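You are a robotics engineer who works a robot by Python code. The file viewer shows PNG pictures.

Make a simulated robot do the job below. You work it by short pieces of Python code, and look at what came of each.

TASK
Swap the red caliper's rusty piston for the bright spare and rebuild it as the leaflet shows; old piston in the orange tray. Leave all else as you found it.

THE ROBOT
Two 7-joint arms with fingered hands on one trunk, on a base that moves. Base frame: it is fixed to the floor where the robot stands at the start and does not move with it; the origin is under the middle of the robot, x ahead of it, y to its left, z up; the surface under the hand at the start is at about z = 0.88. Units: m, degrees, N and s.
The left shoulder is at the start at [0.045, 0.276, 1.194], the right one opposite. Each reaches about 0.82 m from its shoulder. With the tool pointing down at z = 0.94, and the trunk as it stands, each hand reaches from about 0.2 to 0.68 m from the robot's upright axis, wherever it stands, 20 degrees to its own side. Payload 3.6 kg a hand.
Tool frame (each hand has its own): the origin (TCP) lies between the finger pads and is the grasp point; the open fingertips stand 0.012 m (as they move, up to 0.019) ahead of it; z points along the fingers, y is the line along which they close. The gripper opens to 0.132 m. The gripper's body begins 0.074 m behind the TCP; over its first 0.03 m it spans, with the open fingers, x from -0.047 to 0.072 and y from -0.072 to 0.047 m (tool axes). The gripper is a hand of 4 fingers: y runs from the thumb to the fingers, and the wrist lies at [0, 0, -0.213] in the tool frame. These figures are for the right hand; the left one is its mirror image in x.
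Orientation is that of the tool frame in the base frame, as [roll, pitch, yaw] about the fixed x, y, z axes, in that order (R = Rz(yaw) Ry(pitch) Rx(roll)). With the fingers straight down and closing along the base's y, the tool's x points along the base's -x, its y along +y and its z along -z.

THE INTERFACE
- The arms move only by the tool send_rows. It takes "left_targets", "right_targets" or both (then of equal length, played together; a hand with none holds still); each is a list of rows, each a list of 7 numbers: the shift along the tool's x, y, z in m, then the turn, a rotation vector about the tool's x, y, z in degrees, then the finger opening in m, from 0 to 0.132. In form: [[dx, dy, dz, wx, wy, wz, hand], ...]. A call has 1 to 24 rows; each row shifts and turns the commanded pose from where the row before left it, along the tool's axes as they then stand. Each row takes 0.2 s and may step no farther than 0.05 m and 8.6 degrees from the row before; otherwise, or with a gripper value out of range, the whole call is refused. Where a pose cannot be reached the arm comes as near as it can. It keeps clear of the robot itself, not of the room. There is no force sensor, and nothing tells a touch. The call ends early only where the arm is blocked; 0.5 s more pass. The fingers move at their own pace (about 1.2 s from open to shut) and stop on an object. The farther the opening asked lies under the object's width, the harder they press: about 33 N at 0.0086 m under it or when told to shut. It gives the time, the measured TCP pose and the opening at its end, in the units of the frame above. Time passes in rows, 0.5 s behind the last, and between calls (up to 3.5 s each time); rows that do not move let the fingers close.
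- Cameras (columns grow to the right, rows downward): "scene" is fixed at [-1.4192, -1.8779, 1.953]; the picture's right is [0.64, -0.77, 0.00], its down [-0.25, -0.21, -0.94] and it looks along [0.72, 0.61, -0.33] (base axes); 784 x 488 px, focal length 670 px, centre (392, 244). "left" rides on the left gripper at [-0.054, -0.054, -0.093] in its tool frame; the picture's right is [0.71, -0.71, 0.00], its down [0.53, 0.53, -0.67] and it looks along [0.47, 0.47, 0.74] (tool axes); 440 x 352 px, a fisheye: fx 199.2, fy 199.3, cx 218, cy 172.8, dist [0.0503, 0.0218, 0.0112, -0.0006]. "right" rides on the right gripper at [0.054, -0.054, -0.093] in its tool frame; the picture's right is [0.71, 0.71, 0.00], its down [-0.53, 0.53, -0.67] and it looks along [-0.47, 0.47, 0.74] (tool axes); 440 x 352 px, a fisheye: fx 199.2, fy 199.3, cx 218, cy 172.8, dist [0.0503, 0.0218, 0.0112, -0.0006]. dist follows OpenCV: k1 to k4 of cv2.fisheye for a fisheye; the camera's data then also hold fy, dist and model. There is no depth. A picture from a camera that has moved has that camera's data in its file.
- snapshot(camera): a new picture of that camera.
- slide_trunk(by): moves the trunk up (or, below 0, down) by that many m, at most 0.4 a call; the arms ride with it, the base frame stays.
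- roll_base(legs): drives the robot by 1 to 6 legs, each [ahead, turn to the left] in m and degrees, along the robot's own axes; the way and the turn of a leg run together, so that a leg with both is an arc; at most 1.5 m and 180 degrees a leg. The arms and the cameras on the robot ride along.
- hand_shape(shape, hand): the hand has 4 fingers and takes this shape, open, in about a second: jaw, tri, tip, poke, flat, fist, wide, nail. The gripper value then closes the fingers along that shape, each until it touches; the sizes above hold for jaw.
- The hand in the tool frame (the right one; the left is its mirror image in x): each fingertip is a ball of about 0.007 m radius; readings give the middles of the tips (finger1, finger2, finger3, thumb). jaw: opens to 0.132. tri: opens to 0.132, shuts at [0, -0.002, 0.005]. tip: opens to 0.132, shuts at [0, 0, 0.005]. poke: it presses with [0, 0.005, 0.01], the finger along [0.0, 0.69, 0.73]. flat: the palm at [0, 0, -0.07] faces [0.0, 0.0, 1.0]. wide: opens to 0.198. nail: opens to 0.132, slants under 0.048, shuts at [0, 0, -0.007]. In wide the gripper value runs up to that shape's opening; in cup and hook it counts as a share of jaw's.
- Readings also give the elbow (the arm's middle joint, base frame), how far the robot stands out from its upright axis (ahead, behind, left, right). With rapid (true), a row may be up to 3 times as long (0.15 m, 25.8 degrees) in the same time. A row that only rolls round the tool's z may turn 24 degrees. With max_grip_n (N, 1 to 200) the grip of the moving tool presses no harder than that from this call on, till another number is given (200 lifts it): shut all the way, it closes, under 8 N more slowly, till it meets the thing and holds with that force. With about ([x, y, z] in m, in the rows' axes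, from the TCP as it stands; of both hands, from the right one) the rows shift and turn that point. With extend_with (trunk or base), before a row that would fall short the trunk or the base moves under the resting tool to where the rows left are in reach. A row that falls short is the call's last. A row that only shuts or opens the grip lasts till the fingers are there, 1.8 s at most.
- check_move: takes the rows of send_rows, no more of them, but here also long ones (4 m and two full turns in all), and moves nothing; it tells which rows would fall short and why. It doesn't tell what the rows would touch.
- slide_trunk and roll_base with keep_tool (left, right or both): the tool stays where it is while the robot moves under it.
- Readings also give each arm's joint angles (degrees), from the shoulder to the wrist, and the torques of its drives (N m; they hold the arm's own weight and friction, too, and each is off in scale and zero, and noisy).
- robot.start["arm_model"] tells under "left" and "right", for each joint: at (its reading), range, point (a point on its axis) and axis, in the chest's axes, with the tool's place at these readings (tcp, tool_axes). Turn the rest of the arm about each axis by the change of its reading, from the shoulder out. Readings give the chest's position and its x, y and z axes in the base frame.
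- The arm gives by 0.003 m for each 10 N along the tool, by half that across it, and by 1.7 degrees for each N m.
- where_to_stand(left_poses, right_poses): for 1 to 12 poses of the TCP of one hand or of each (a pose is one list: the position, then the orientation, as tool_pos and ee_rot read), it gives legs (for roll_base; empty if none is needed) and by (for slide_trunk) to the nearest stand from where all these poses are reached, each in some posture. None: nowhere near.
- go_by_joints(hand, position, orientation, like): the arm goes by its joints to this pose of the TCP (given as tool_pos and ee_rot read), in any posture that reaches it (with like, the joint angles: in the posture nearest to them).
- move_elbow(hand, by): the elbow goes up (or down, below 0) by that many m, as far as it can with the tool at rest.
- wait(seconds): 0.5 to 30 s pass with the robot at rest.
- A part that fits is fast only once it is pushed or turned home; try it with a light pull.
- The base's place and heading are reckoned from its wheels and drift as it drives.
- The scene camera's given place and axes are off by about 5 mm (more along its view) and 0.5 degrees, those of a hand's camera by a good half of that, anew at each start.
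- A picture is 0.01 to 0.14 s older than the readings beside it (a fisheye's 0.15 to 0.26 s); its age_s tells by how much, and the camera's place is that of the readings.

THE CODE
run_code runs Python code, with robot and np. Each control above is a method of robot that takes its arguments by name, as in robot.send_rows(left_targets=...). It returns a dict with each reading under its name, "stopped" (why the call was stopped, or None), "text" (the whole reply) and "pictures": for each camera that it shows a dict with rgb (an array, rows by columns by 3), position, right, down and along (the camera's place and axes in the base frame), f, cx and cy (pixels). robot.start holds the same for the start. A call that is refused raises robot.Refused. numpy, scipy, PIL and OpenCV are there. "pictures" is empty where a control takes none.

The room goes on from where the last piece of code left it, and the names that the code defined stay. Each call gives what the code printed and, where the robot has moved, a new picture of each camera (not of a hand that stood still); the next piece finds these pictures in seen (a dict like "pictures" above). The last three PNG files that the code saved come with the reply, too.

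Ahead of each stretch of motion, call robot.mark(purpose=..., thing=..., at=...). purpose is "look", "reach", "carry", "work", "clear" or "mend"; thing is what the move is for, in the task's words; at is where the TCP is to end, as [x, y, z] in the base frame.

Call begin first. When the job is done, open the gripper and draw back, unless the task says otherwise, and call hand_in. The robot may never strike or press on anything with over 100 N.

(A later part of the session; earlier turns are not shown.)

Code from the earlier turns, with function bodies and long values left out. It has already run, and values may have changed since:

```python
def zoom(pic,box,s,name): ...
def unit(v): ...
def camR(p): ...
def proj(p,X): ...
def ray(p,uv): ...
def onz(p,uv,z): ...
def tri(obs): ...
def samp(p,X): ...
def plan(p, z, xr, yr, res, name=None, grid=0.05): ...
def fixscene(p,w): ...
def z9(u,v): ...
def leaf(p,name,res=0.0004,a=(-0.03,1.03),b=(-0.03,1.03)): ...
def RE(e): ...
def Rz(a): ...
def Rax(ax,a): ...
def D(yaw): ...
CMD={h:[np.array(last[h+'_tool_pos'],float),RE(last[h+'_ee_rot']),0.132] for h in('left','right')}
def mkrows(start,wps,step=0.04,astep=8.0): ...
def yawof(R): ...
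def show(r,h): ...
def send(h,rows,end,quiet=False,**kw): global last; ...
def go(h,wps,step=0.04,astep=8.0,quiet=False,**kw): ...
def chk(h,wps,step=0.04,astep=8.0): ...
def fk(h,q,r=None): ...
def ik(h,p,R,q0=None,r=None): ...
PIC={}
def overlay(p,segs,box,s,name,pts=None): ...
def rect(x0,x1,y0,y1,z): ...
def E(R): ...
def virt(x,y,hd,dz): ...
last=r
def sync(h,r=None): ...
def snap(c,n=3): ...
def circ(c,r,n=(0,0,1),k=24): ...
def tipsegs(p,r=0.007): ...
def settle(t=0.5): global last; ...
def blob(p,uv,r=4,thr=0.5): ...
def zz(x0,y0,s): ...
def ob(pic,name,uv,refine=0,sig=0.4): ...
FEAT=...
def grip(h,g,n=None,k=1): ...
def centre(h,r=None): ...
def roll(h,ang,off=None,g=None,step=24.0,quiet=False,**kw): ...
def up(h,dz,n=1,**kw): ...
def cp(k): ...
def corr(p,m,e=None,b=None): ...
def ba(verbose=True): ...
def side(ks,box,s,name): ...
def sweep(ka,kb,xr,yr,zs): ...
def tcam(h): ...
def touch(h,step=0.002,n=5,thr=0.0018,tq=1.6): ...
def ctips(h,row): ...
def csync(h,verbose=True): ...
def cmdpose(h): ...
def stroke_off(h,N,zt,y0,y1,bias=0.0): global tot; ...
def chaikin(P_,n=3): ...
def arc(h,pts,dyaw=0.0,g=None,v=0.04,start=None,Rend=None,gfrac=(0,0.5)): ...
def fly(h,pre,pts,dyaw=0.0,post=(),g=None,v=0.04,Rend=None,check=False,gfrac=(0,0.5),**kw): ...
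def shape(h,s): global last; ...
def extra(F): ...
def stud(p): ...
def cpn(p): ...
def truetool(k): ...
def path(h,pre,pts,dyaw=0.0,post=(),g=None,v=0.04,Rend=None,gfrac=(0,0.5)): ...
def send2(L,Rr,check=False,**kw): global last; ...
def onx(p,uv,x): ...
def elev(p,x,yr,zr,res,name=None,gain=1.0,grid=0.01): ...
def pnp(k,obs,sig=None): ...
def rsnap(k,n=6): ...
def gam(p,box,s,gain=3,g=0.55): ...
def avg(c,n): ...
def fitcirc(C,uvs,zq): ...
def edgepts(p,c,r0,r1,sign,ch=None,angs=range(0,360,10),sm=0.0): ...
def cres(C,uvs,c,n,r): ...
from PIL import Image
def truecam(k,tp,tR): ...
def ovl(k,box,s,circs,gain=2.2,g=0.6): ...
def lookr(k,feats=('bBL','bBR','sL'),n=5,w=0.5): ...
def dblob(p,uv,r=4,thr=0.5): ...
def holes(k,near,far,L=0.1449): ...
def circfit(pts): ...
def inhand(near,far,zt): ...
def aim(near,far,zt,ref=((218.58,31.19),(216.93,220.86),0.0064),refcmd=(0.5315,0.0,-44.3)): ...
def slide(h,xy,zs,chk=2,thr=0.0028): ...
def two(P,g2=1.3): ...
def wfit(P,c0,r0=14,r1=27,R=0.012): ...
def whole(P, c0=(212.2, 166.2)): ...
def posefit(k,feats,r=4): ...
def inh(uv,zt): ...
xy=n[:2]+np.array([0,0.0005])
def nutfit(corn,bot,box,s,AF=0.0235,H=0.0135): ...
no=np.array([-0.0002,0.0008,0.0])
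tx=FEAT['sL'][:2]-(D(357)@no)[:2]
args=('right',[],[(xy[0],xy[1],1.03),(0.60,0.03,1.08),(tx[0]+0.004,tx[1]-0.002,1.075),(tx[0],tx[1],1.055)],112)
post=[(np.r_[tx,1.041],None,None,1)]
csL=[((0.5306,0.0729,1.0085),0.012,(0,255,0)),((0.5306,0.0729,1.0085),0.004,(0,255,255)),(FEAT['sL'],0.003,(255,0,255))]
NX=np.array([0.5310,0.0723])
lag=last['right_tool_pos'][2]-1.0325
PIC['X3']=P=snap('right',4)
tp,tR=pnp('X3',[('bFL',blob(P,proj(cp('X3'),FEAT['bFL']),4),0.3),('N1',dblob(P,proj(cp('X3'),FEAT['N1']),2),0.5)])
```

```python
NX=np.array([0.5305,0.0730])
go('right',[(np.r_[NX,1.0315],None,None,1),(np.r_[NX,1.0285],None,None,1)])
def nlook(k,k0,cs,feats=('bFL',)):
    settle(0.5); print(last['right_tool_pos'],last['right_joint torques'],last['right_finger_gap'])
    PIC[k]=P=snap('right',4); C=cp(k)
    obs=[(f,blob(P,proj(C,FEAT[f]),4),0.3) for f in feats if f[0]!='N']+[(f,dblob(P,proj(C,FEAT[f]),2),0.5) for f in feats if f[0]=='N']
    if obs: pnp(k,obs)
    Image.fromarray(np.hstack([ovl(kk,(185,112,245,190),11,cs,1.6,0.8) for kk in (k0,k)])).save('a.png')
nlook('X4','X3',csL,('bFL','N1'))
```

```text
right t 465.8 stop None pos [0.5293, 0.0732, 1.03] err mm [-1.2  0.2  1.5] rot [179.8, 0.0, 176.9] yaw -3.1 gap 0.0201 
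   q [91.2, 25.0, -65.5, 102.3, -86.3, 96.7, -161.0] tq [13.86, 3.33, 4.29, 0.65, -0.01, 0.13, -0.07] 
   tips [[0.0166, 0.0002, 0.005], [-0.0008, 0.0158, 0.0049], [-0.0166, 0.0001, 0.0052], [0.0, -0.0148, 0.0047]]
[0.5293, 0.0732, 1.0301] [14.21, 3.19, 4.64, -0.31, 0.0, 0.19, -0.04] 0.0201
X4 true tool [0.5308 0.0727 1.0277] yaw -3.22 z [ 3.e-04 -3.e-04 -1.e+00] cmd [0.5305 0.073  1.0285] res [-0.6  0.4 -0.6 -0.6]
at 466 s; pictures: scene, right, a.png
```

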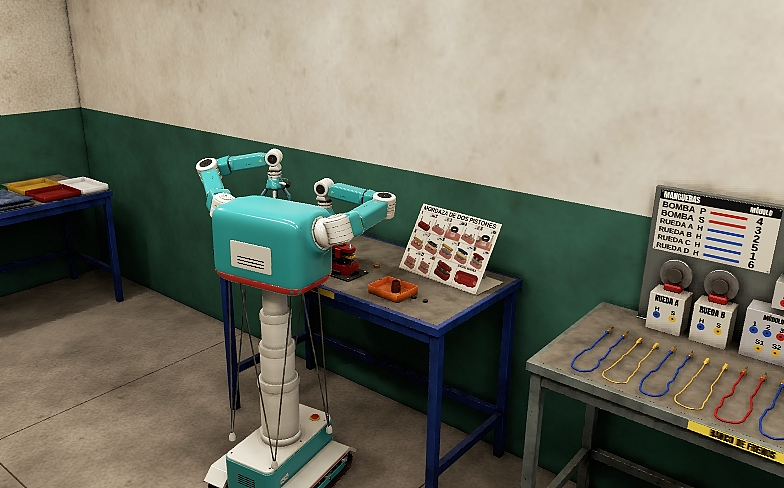

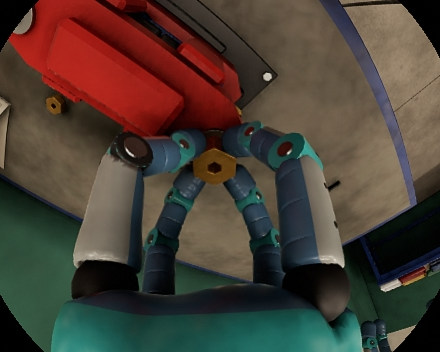

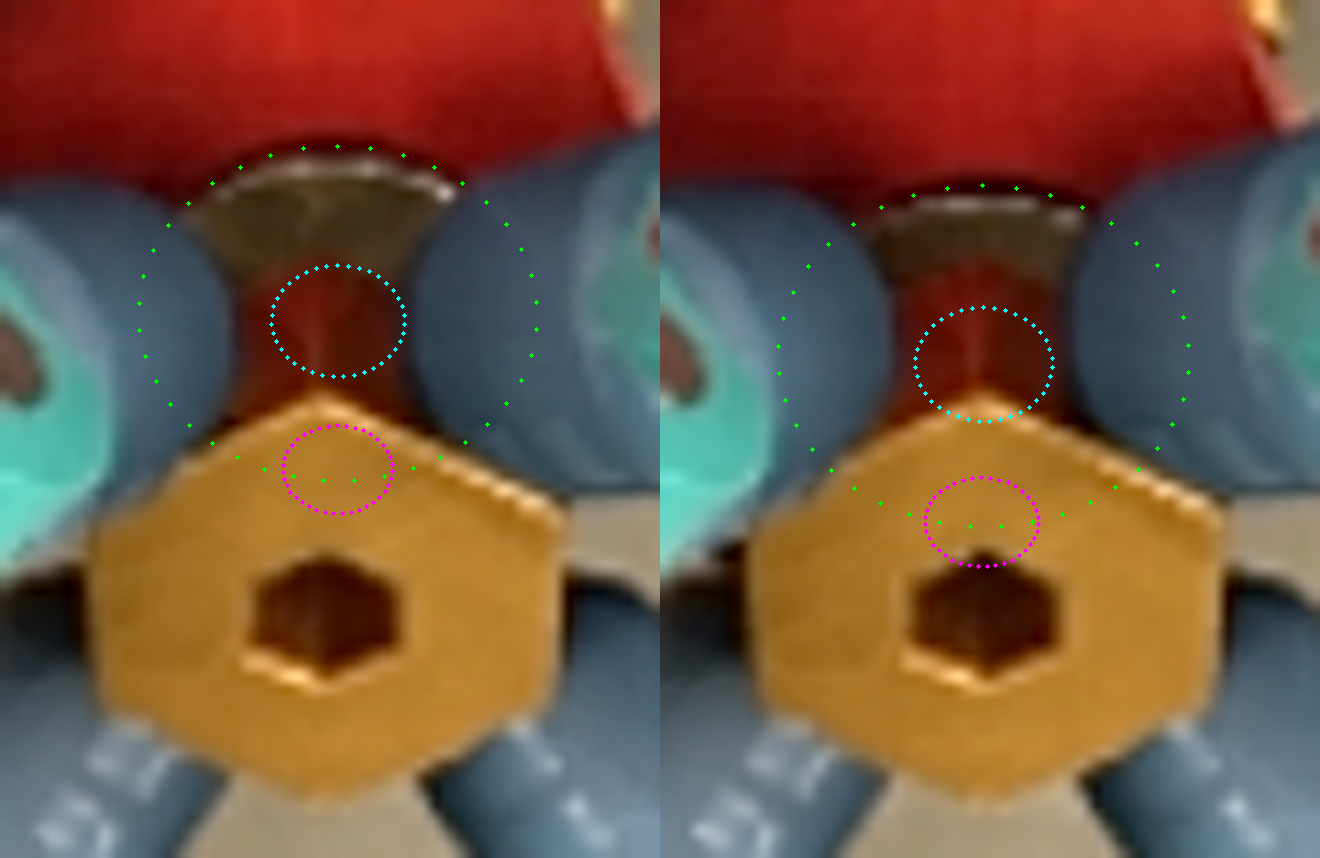

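```python
go('right',[(np.r_[NX,1.0255],None,None,1),(np.r_[NX,1.023],None,None,1)])
nlook('X5','X4',csL,('bFL','N1'))
```

```text
right t 466.8 stop None pos [0.5298, 0.0738, 1.0257] err mm [-0.7  0.8  2.7] rot [179.8, 0.0, 176.9] yaw -3.1 gap 0.0201 
   q [90.9, 24.9, -65.9, 102.4, -86.7, 96.3, -161.1] tq [13.23, 2.76, 3.31, -0.01, -0.2, 0.5, -0.04] 
   tips [[0.0166, 0.0002, 0.005], [-0.0002, 0.017, 0.0048], [-0.0166, 0.0001, 0.0052], [0.0, -0.0148, 0.0047]]
[0.5298, 0.0738, 1.0257] [12.88, 3.08, 3.46, -0.01, -0.21, 0.54, -0.07] 0.0201
X5 true tool [0.5307 0.0728 1.0243] yaw -3.15 z [-8.e-04  2.e-04 -1.e+00] cmd [0.5305 0.073  1.023 ] res [-0.7  0.6  0.7 -1. ]
at 467 s; pictures: scene, right, a.png
```

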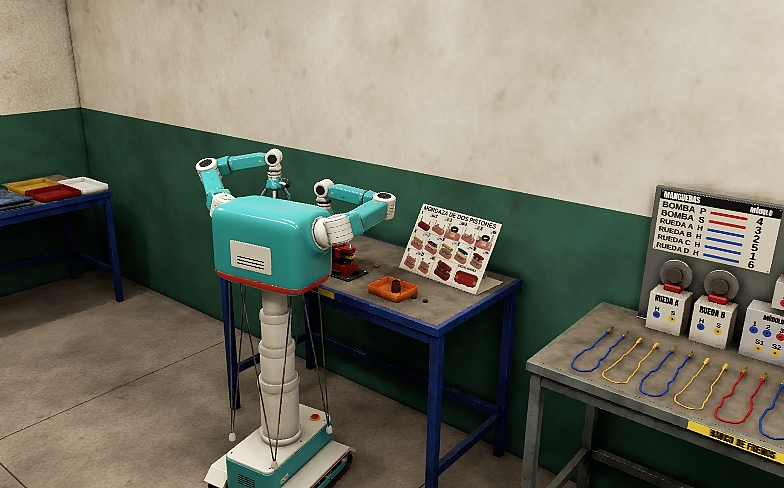

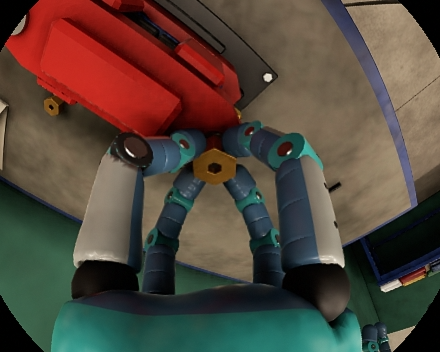

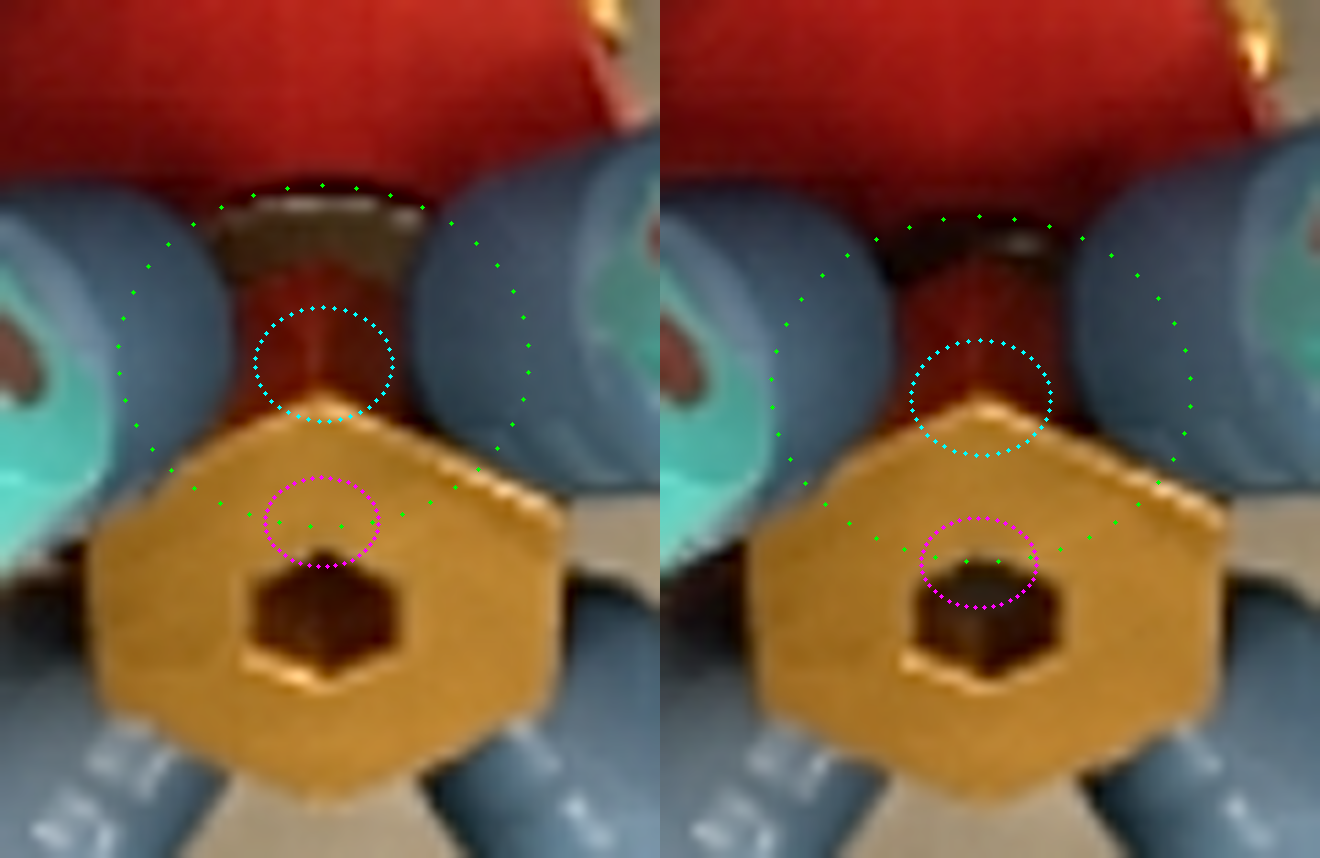

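```python
robot.mark(purpose="work", thing="nut", at=[0.5305,0.073,1.021])
go('right',[(np.r_[NX,1.0222],None,None,1)],quiet=True)
roll('right',-330,no)
tot=330
nlook('X6','X5',csL,())
```

```text
right t 470.9 stop None pos [0.532, 0.073, 1.0236] err mm [1.1 0.  1.4] rot [-179.9, 0.1, -152.7] yaw 27.3 gap 0.0201 
   q [98.6, 27.7, -75.1, 102.5, -80.5, 87.0, 167.6] tq [12.7, 3.18, 2.79, -0.44, -0.04, 0.33, 0.01] 
   tips [[0.0166, 0.0002, 0.005], [-0.0008, 0.0157, 0.0039], [-0.0166, 0.0001, 0.0052], [0.0, -0.0148, 0.0047]]
[0.532, 0.073, 1.0236] [12.14, 2.97, 2.98, -0.58, -0.1, 0.29, -0.1] 0.0201
at 471 s; pictures: scene, right, a.png
```

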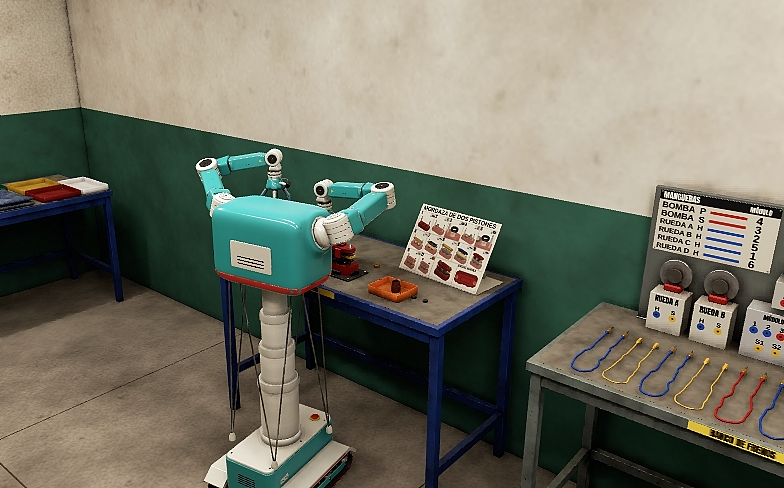

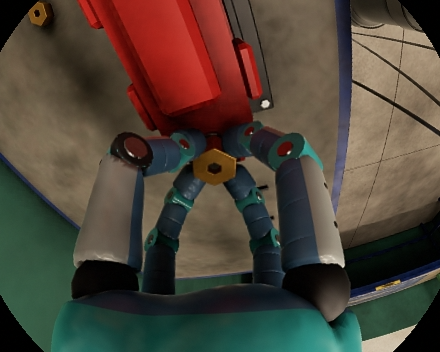

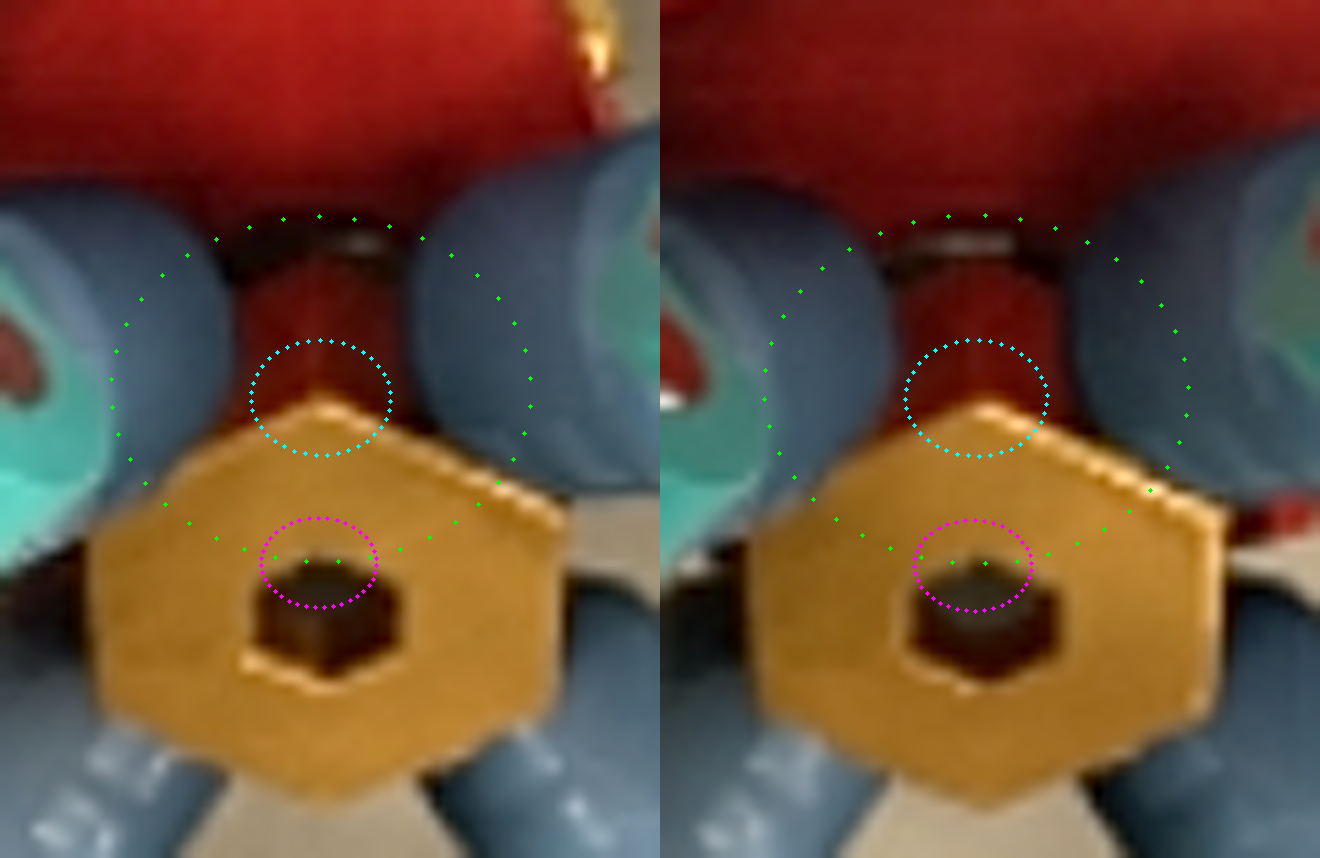

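```python
p0=CMD['right'][0].copy()
go('right',[(np.r_[p0[:2],1.0268],None,None,1)])
settle(0.5); print(last['right_tool_pos'],last['right_joint torques'])
```

```text
right t 472.1 stop None pos [0.532, 0.0729, 1.0241] err mm [ 1.1 -0.1 -2.7] rot [-179.9, -0.1, -152.7] yaw 27.3 gap 0.0202 
   q [98.8, 27.7, -75.1, 102.5, -80.3, 87.1, 167.6] tq [15.42, 4.04, 5.33, -0.81, 0.1, 0.61, -0.07] 
   tips [[0.0166, 0.0002, 0.005], [-0.0008, 0.0157, 0.0039], [-0.0166, 0.0001, 0.0052], [0.0, -0.0148, 0.0047]]
[0.532, 0.0729, 1.0241] [15.79, 4.01, 5.52, -0.29, 0.12, 0.68, -0.06]
at 473 s; pictures: scene
```

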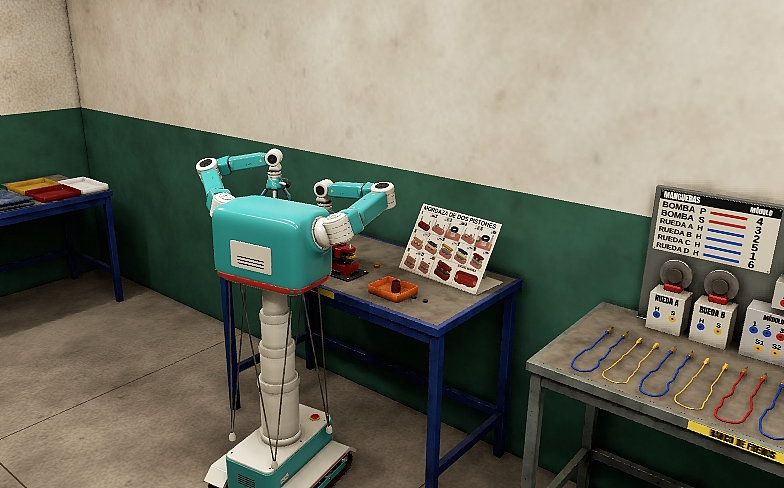

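```python
def stroke_on(N,z,ang=330,y1=357,rew=True):
    global tot
    h='right'; y0=yawof(CMD[h][1])%360
    go(h,[(np.r_[N,z],None,0.034)],quiet=True); send(h,[[0,0,0,0,0,0,0.034]],[CMD[h][0],CMD[h][1],0.034],True)
    r=roll(h,y1-y0,quiet=True)
    if r['stopped']: return None
    send(h,[[0,0,0,0,0,0,0.0]],[CMD[h][0],CMD[h][1],0.0],True,max_grip_n=25)
    off=centre(h); print('off',off.round(4),'pos',last[h+'_tool_pos'],'gap',last[h+'_finger_gap'])
    r=roll(h,-ang,off,quiet=True); tot+=ang
    e=(r[h+'_tool_pos'][2]-CMD[h][0][2])*1000
    print(tot,r[h+'_tool_pos'],round(e,1),r[h+'_joint torques'],r[h+'_finger_gap'],'yaw %.1f'%(yawof(RE(r[h+'_ee_rot']))%360),r['stopped'])
    return off
NL=np.array([0.5303,0.0735])
off=stroke_on(NL,1.0255)
nlook('X7','X6',csL,())
```

```text
off [-0.0004  0.0013  0.    ] pos [0.5298, 0.0741, 1.0248] gap 0.0212
660 [0.5293, 0.0731, 1.0246] -0.9 [16.62, 4.89, 5.98, -0.57, -0.21, 0.37, -0.06] 0.0212 yaw 27.0 None
[0.5294, 0.0731, 1.0246] [15.73, 4.25, 5.89, -1.0, -0.37, 0.47, -0.14] 0.0212
at 482 s; pictures: scene, a.png
```

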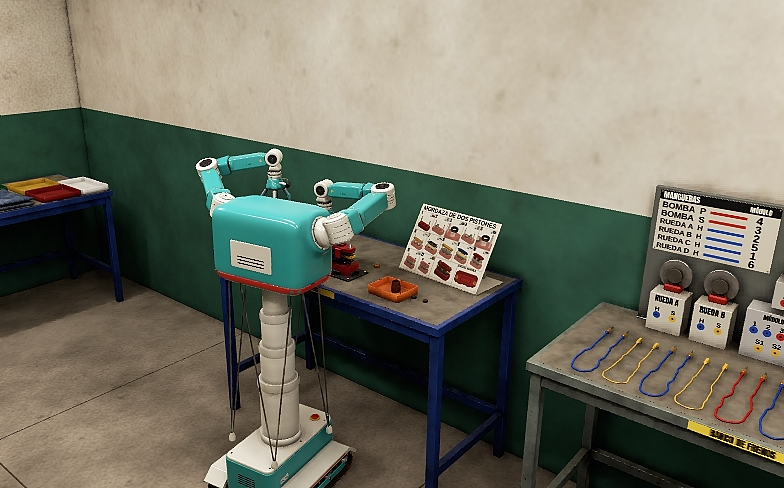

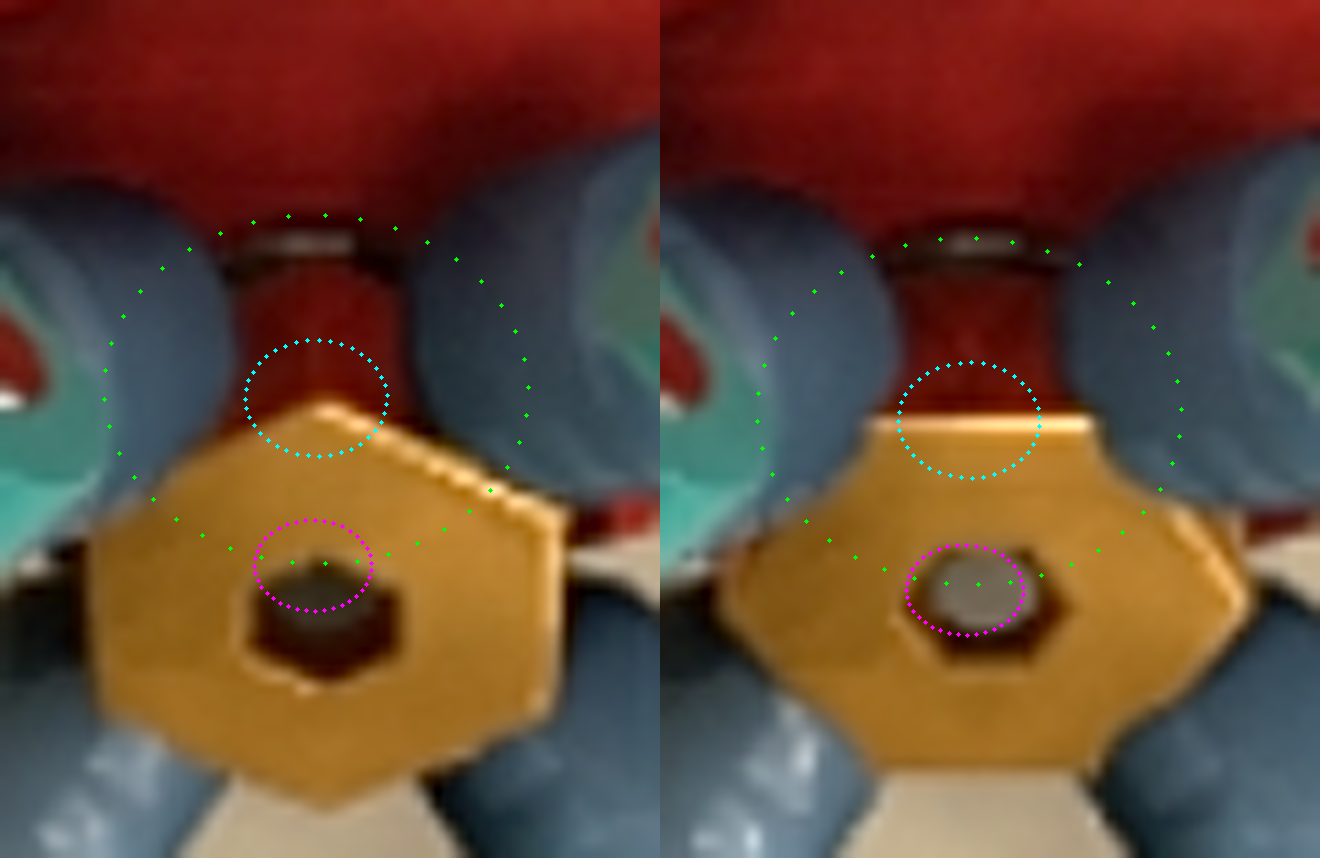

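```python
off=stroke_on(NL,1.0243)
nlook('X8','X7',csL,())
Image.fromarray(np.hstack([gam(PIC[k],(185,112,245,190),10,1.6,0.8) for k in ('X8','e3')])).save('b.png')
```

```text
off [-0.0002  0.0014  0.    ] pos [0.5296, 0.0728, 1.0227] gap 0.0219
990 [0.5315, 0.0713, 1.0223] -2.0 [17.99, 3.52, 7.42, -1.22, -0.08, -0.17, -0.06] 0.0217 yaw 26.8 None
[0.5315, 0.0713, 1.0223] [17.87, 3.1, 7.58, -1.16, -0.11, -0.22, -0.12] 0.0215
at 493 s; pictures: scene, a.png, b.png
```

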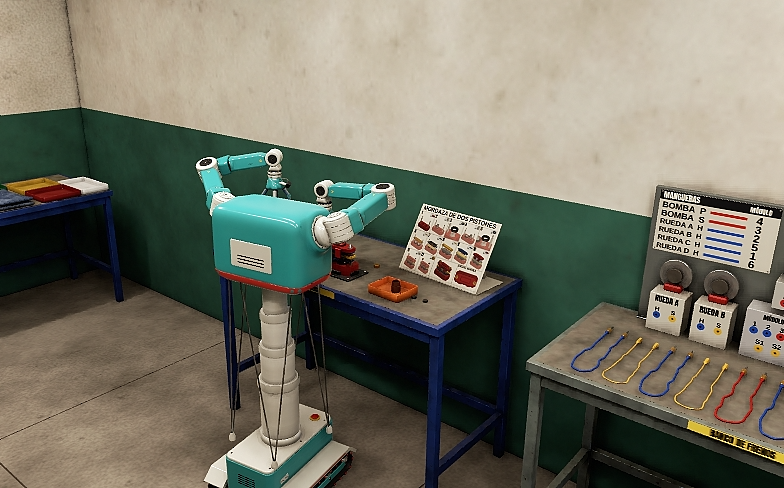

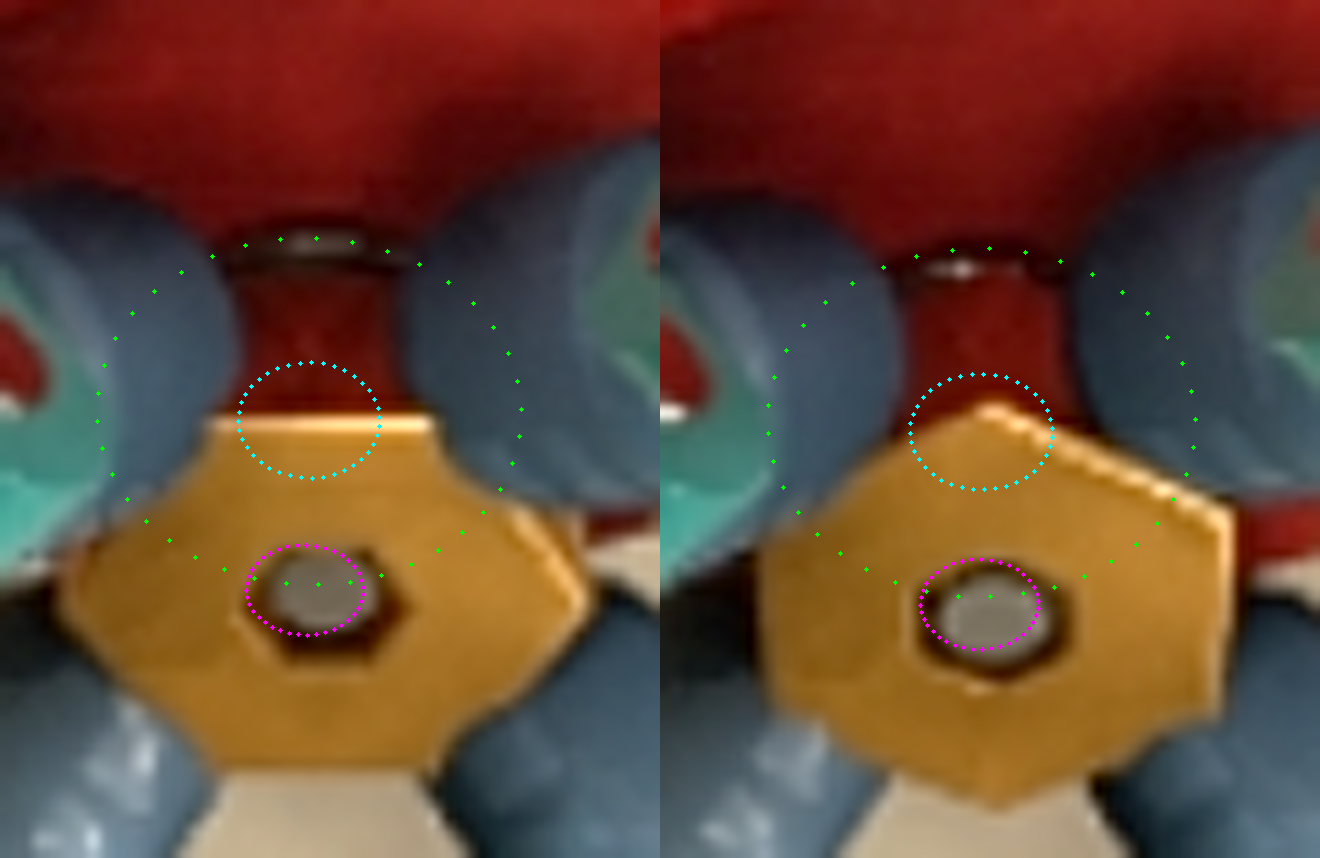

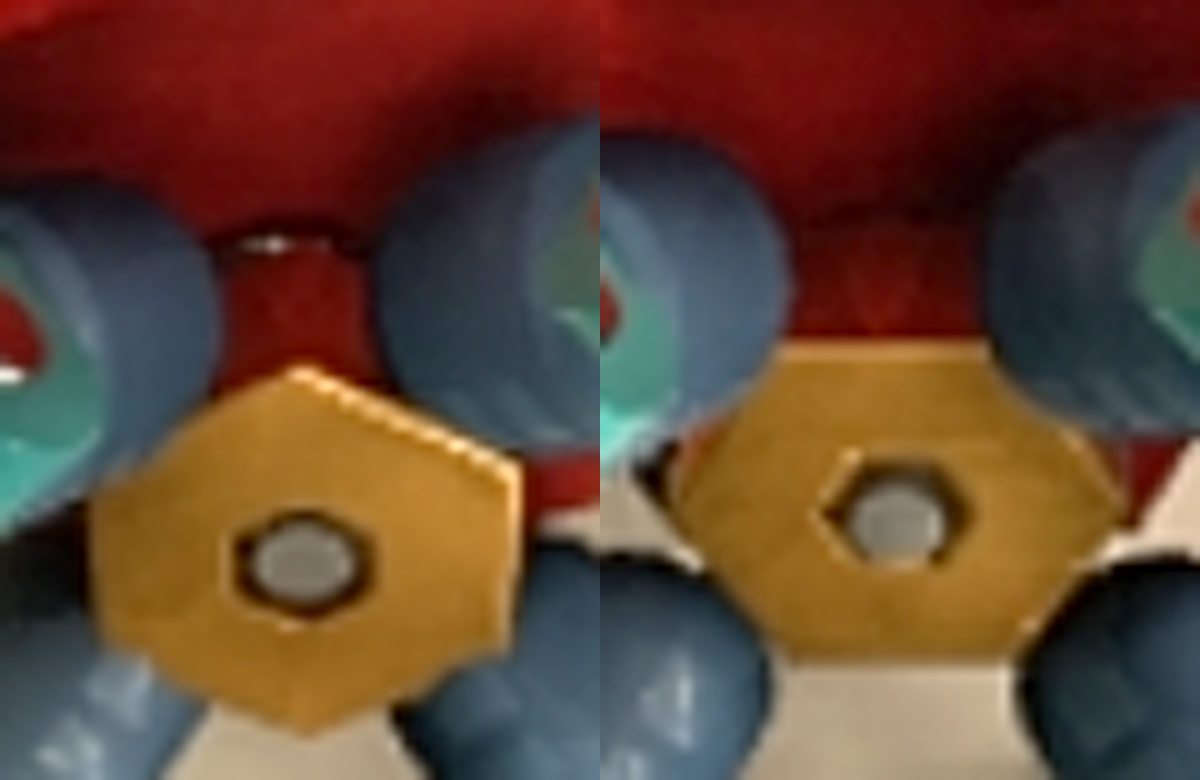

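```python
def turn(ang,off,dz=0.0,step=24.0):
    global tot
    h='right'; p,R,g=CMD[h]; rows=[]; rest=ang
    if dz: rows.append([0,0,dz,0,0,8.0,g]); rest-=8.0
    n=int(np.ceil(rest/step)); rows+=[[0,0,0,0,0,rest/n,g]]*n
    R1=R@Rz(ang); p1=p+R@off-R1@off+R[:,2]*dz
    r=send(h,rows,[p1,R1,g],True,about=[float(x) for x in off]); tot+=ang
    print(tot,r[h+'_tool_pos'],'ez %.1f'%((r[h+'_tool_pos'][2]-CMD[h][0][2])*1000),r[h+'_joint torques'],r[h+'_finger_gap'],'yaw %.1f cmd %.1f'%(yawof(RE(r[h+'_ee_rot']))%360,yawof(CMD[h][1])%360),r['stopped'])
    return r
def regrip(N,z,y1=357):
    h='right'; y0=yawof(CMD[h][1])%360
    go(h,[(np.r_[N,z],None,0.034)],quiet=True); send(h,[[0,0,0,0,0,0,0.034]],[CMD[h][0],CMD[h][1],0.034],True)
    r=roll(h,y1-y0,quiet=True)
    assert not r['stopped']
    send(h,[[0,0,0,0,0,0,0.0]],[CMD[h][0],CMD[h][1],0.0],True,max_grip_n=25)
    off=centre(h); print('off',off.round(4),'pos',last[h+'_tool_pos'],'gap',last[h+'_finger_gap'],last[h+'_joint torques']); return off
off=regrip(NL,1.0238)
r=turn(296,off,0.0012)
if abs(r['right_joint torques'][6])<0.3: r=turn(34,off)
nlook('X9','X8',csL,())
```

```text
off [-0.0012  0.0019  0.    ] pos [0.5307, 0.0727, 1.0238] gap 0.0183 [13.62, 1.84, 4.71, 0.62, 0.1, -0.23, -0.04]
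1286 [0.5324, 0.0738, 1.0218] ez -0.8 [14.43, 3.68, 4.42, 0.05, -0.17, 0.21, -0.03] 0.0189 yaw 60.9 cmd 61.0 None
1320 [0.5316, 0.0726, 1.0214] ez -1.2 [14.2, 4.28, 5.23, -0.82, -0.02, 0.38, -0.01] 0.019 yaw 26.7 cmd 27.0 None
[0.5317, 0.0726, 1.0213] [14.55, 4.35, 4.85, -0.82, -0.12, 0.48, -0.08] 0.0188
at 504 s; pictures: scene, a.png
```

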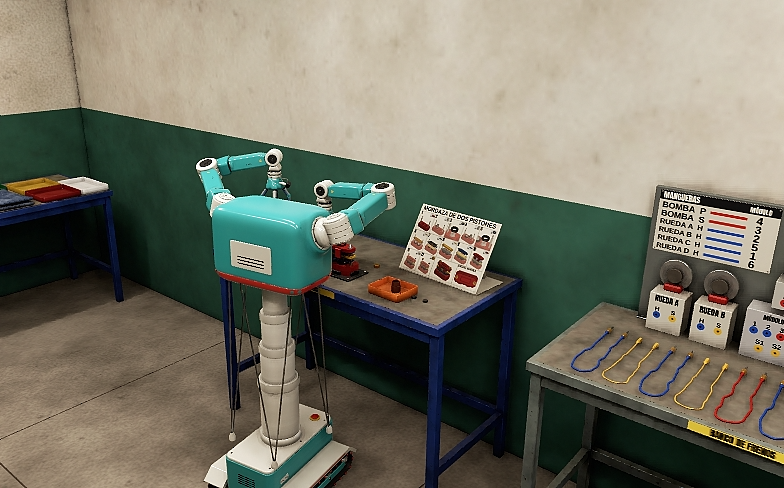

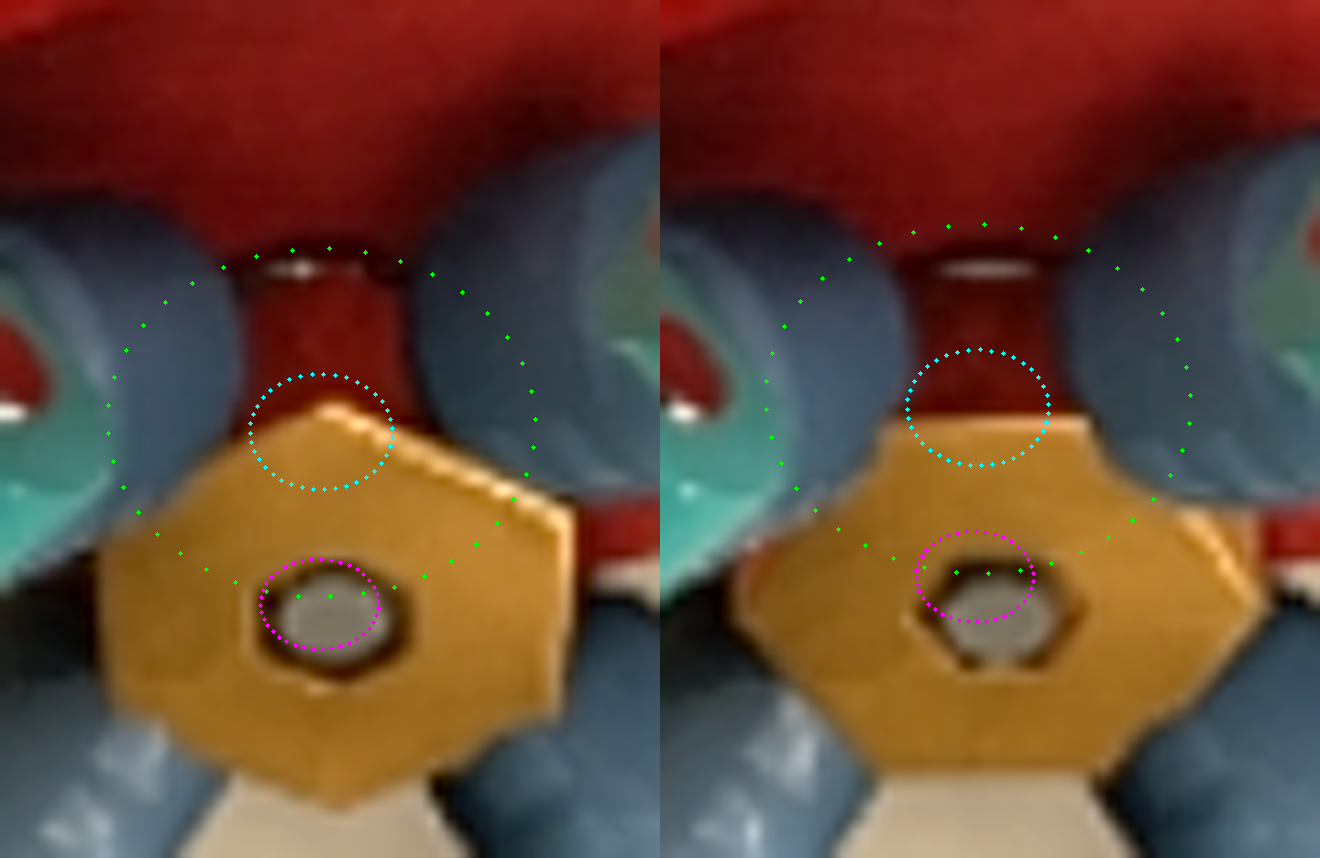

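```python
off=regrip(NL,1.0235,267)
r=turn(56,off,0.0006)
k=0
while r['right_joint torques'][6]<0.15 and k<8 and not r['stopped']:
    r=turn(20,off); k+=1
nlook('X10','X9',csL,())
```

```text
off [ 0.0007 -0.0001  0.    ] pos [0.5321, 0.0729, 1.0233] gap 0.0216 [14.96, 3.56, 5.18, 0.5, 0.05, 0.34, -0.06]
1376 [0.5316, 0.0733, 1.023] ez 0.1 [14.66, 4.04, 5.64, -0.69, 0.03, 0.31, 0.05] 0.0213 yaw 211.2 cmd 211.0 None
1396 [0.5316, 0.0734, 1.0231] ez 0.2 [15.7, 3.99, 5.29, -0.22, -0.05, 0.42, -0.06] 0.0213 yaw 191.0 cmd 191.0 None
1416 [0.5313, 0.074, 1.0225] ez -0.4 [14.06, 4.18, 5.21, 0.48, 0.28, 0.64, 0.03] 0.0213 yaw 170.7 cmd 171.0 None
1436 [0.5314, 0.0741, 1.0225] ez -0.4 [14.76, 4.0, 5.16, 0.2, 0.38, 0.66, 0.02] 0.0213 yaw 151.0 cmd 151.0 None
1456 [0.5316, 0.0743, 1.0223] ez -0.6 [14.78, 4.03, 5.03, -0.42, -0.06, 0.66, 0.04] 0.0215 yaw 130.9 cmd 131.0 None
1476 [0.5317, 0.0743, 1.0224] ez -0.5 [14.56, 4.69, 4.76, 0.55, 0.21, 0.68, 0.07] 0.0215 yaw 110.8 cmd 111.0 None
1496 [0.5319, 0.0753, 1.0214] ez -1.5 [15.31, 3.53, 5.3, -0.51, -0.09, 0.57, 0.11] 0.0212 yaw 91.3 cmd 91.0 None
1516 [0.5321, 0.0753, 1.0213] ez -1.6 [15.16, 3.66, 5.22, -1.12, -0.17, 0.55, 0.27] 0.0216 yaw 71.6 cmd 71.0 None
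[0.5321, 0.0753, 1.0213] [14.92, 4.38, 5.04, -0.56, -0.06, 0.38, 0.17] 0.0216
at 515 s; pictures: scene, right, a.png
```

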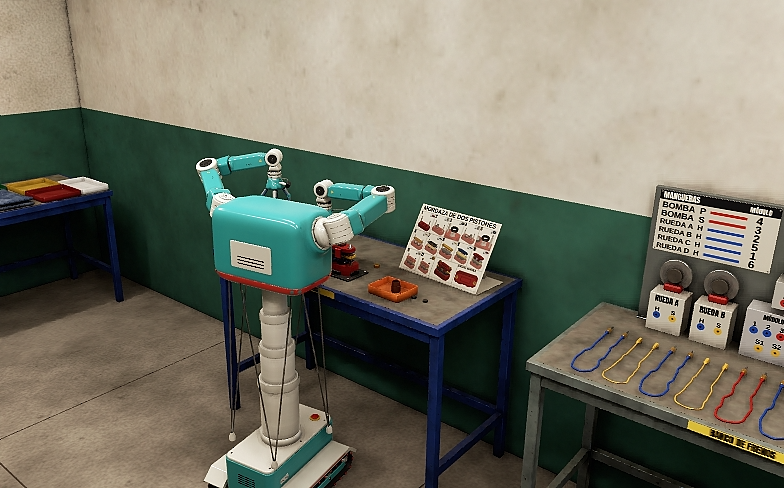

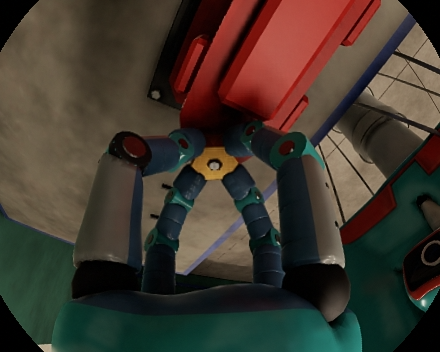

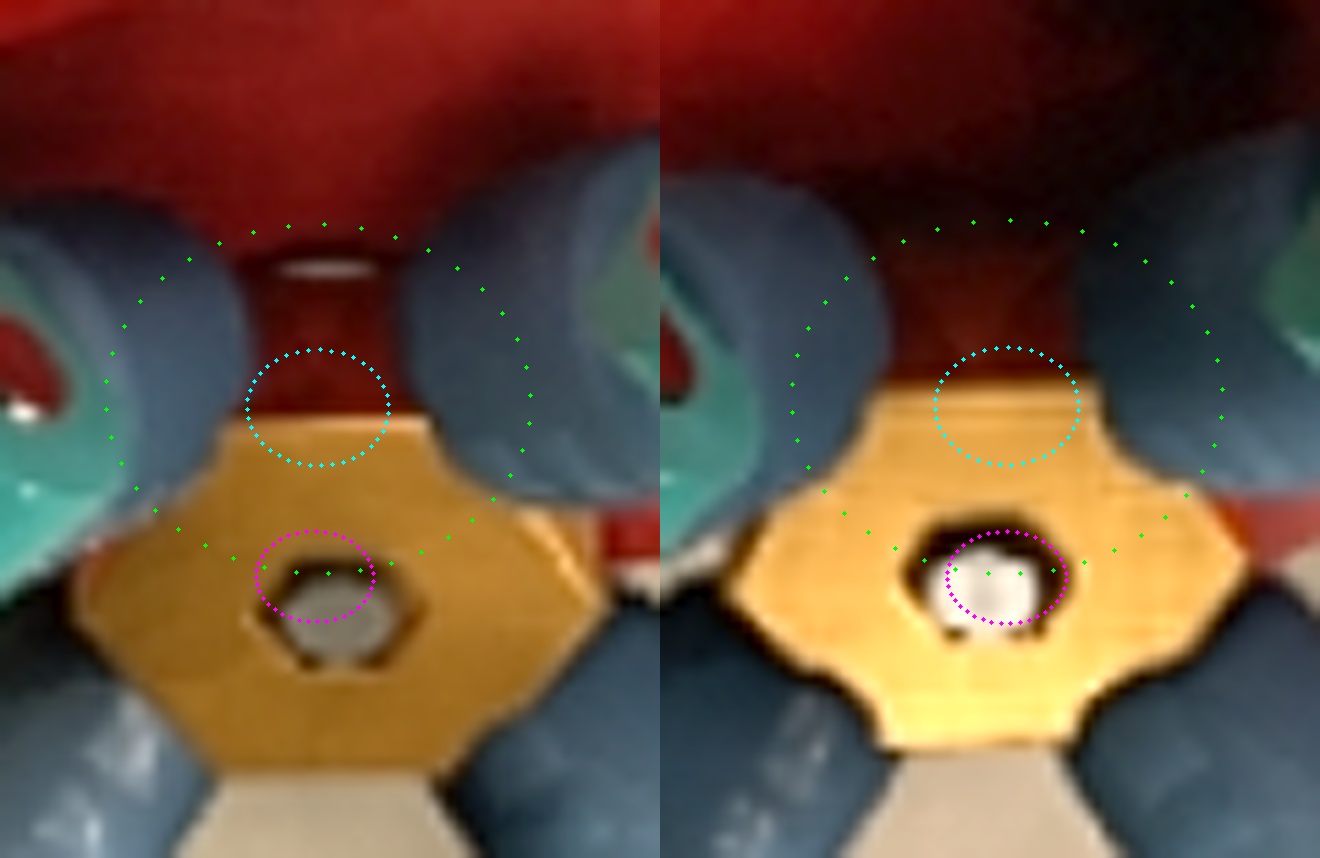

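```python
k=0
while k<3:
    r=turn(10,off); k+=1
    if r['right_joint torques'][6]>0.6 or r['stopped']: break
nlook('X11','X10',csL,())
print(last['right_fingertips'])
```

```text
1526 [0.5322, 0.0752, 1.0213] ez -1.6 [15.45, 4.17, 4.99, -0.84, 0.02, 0.49, 0.29] 0.0216 yaw 61.4 cmd 61.0 None
1536 [0.5323, 0.0751, 1.0214] ez -1.5 [16.23, 4.27, 6.11, -1.19, -0.09, 0.43, 0.43] 0.0216 yaw 51.9 cmd 51.0 None
1546 [0.5324, 0.0751, 1.0214] ez -1.5 [16.08, 4.98, 6.13, -1.21, -0.08, 0.34, 0.49] 0.0216 yaw 41.8 cmd 41.0 None
[0.5324, 0.0751, 1.0214] [15.71, 4.64, 6.31, -1.29, -0.05, 0.43, 0.59] 0.0216
[[0.0161, -0.0003, 0.0042], [-0.0002, 0.0159, 0.0044], [-0.0166, 0.0002, 0.0044], [0.0004, -0.0152, 0.0043]]
at 518 s; pictures: scene, right, a.png
```

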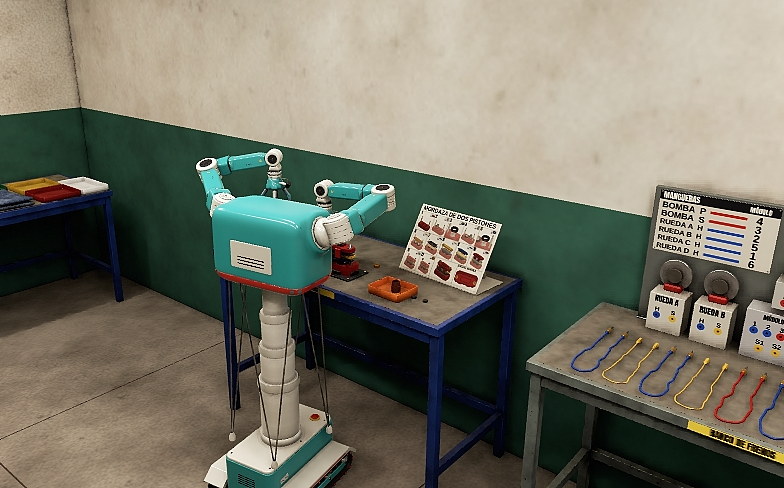

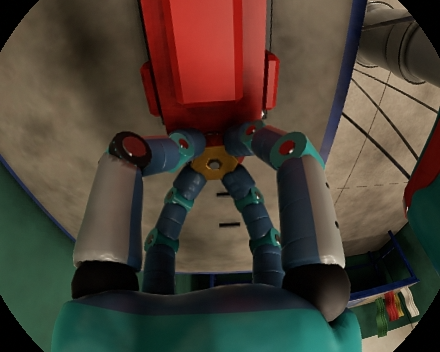

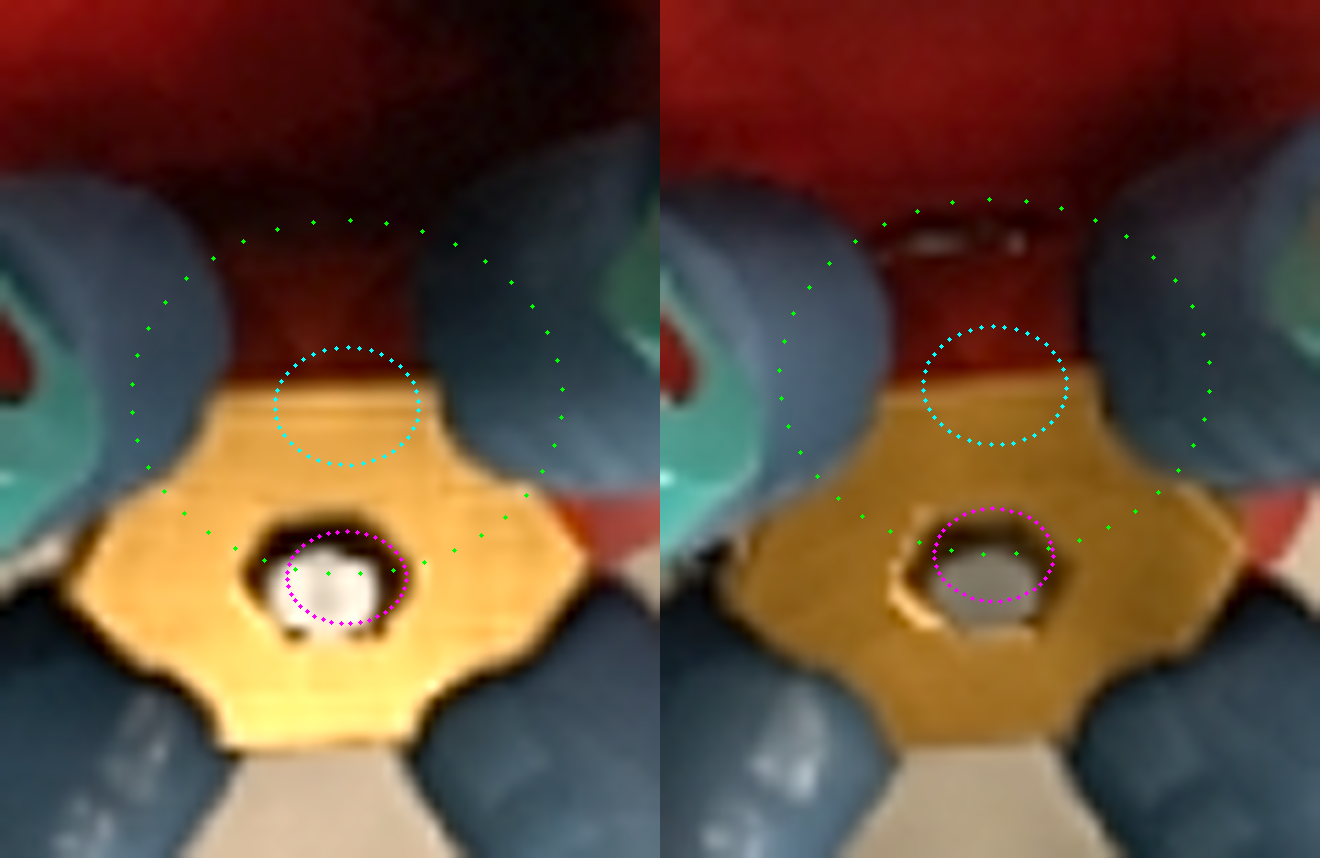

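```python
r=turn(8,off)
PIC['X12']=snap('right',3)
robot.mark(purpose="clear", thing="nut", at=[0.5305,0.0735,1.06])
go('right',[(np.r_[NL[0]+0.0008,NL[1]+0.0005,1.0235],None,0.035,1),(None,None,0.035,2),(np.r_[NL[0]+0.0008,NL[1]+0.0005,1.04],None,0.036,1),(np.r_[NL[0]+0.001,NL[1],1.058],None,0.038,1)])
settle(0.5)
PIC['X13']=P=snap('right',4)
Image.fromarray(np.hstack([gam(PIC['X12'],(185,125,245,195),8,1.6,0.8),gam(PIC['X13'],(185,90,245,160),8,1.6,0.8),gam(PIC['e2'],(185,105,245,175),8,1.6,0.8)])).save('a.png')
```

```text
1554 [0.5312, 0.0746, 1.0215] ez -1.4 [14.86, 5.01, 5.59, -0.94, 0.0, 0.25, 0.79] 0.0216 yaw 34.2 cmd 33.0 None
right t 521.1 stop None pos [0.5315, 0.074, 1.0584] err mm [0.2 0.5 0.4] rot [-179.9, 0.2, -147.1] yaw 32.9 gap 0.0395 
   q [100.8, 28.3, -71.4, 101.1, -77.5, 90.8, 161.2] tq [13.33, 2.67, 4.11, -0.41, 0.05, -0.01, -0.06] 
   tips [[0.0256, -0.0002, 0.0052], [0.0002, 0.0255, 0.0044], [-0.0262, 0.0007, 0.0048], [-0.0001, -0.0262, 0.0046]]
at 522 s; pictures: scene, right, a.png
```

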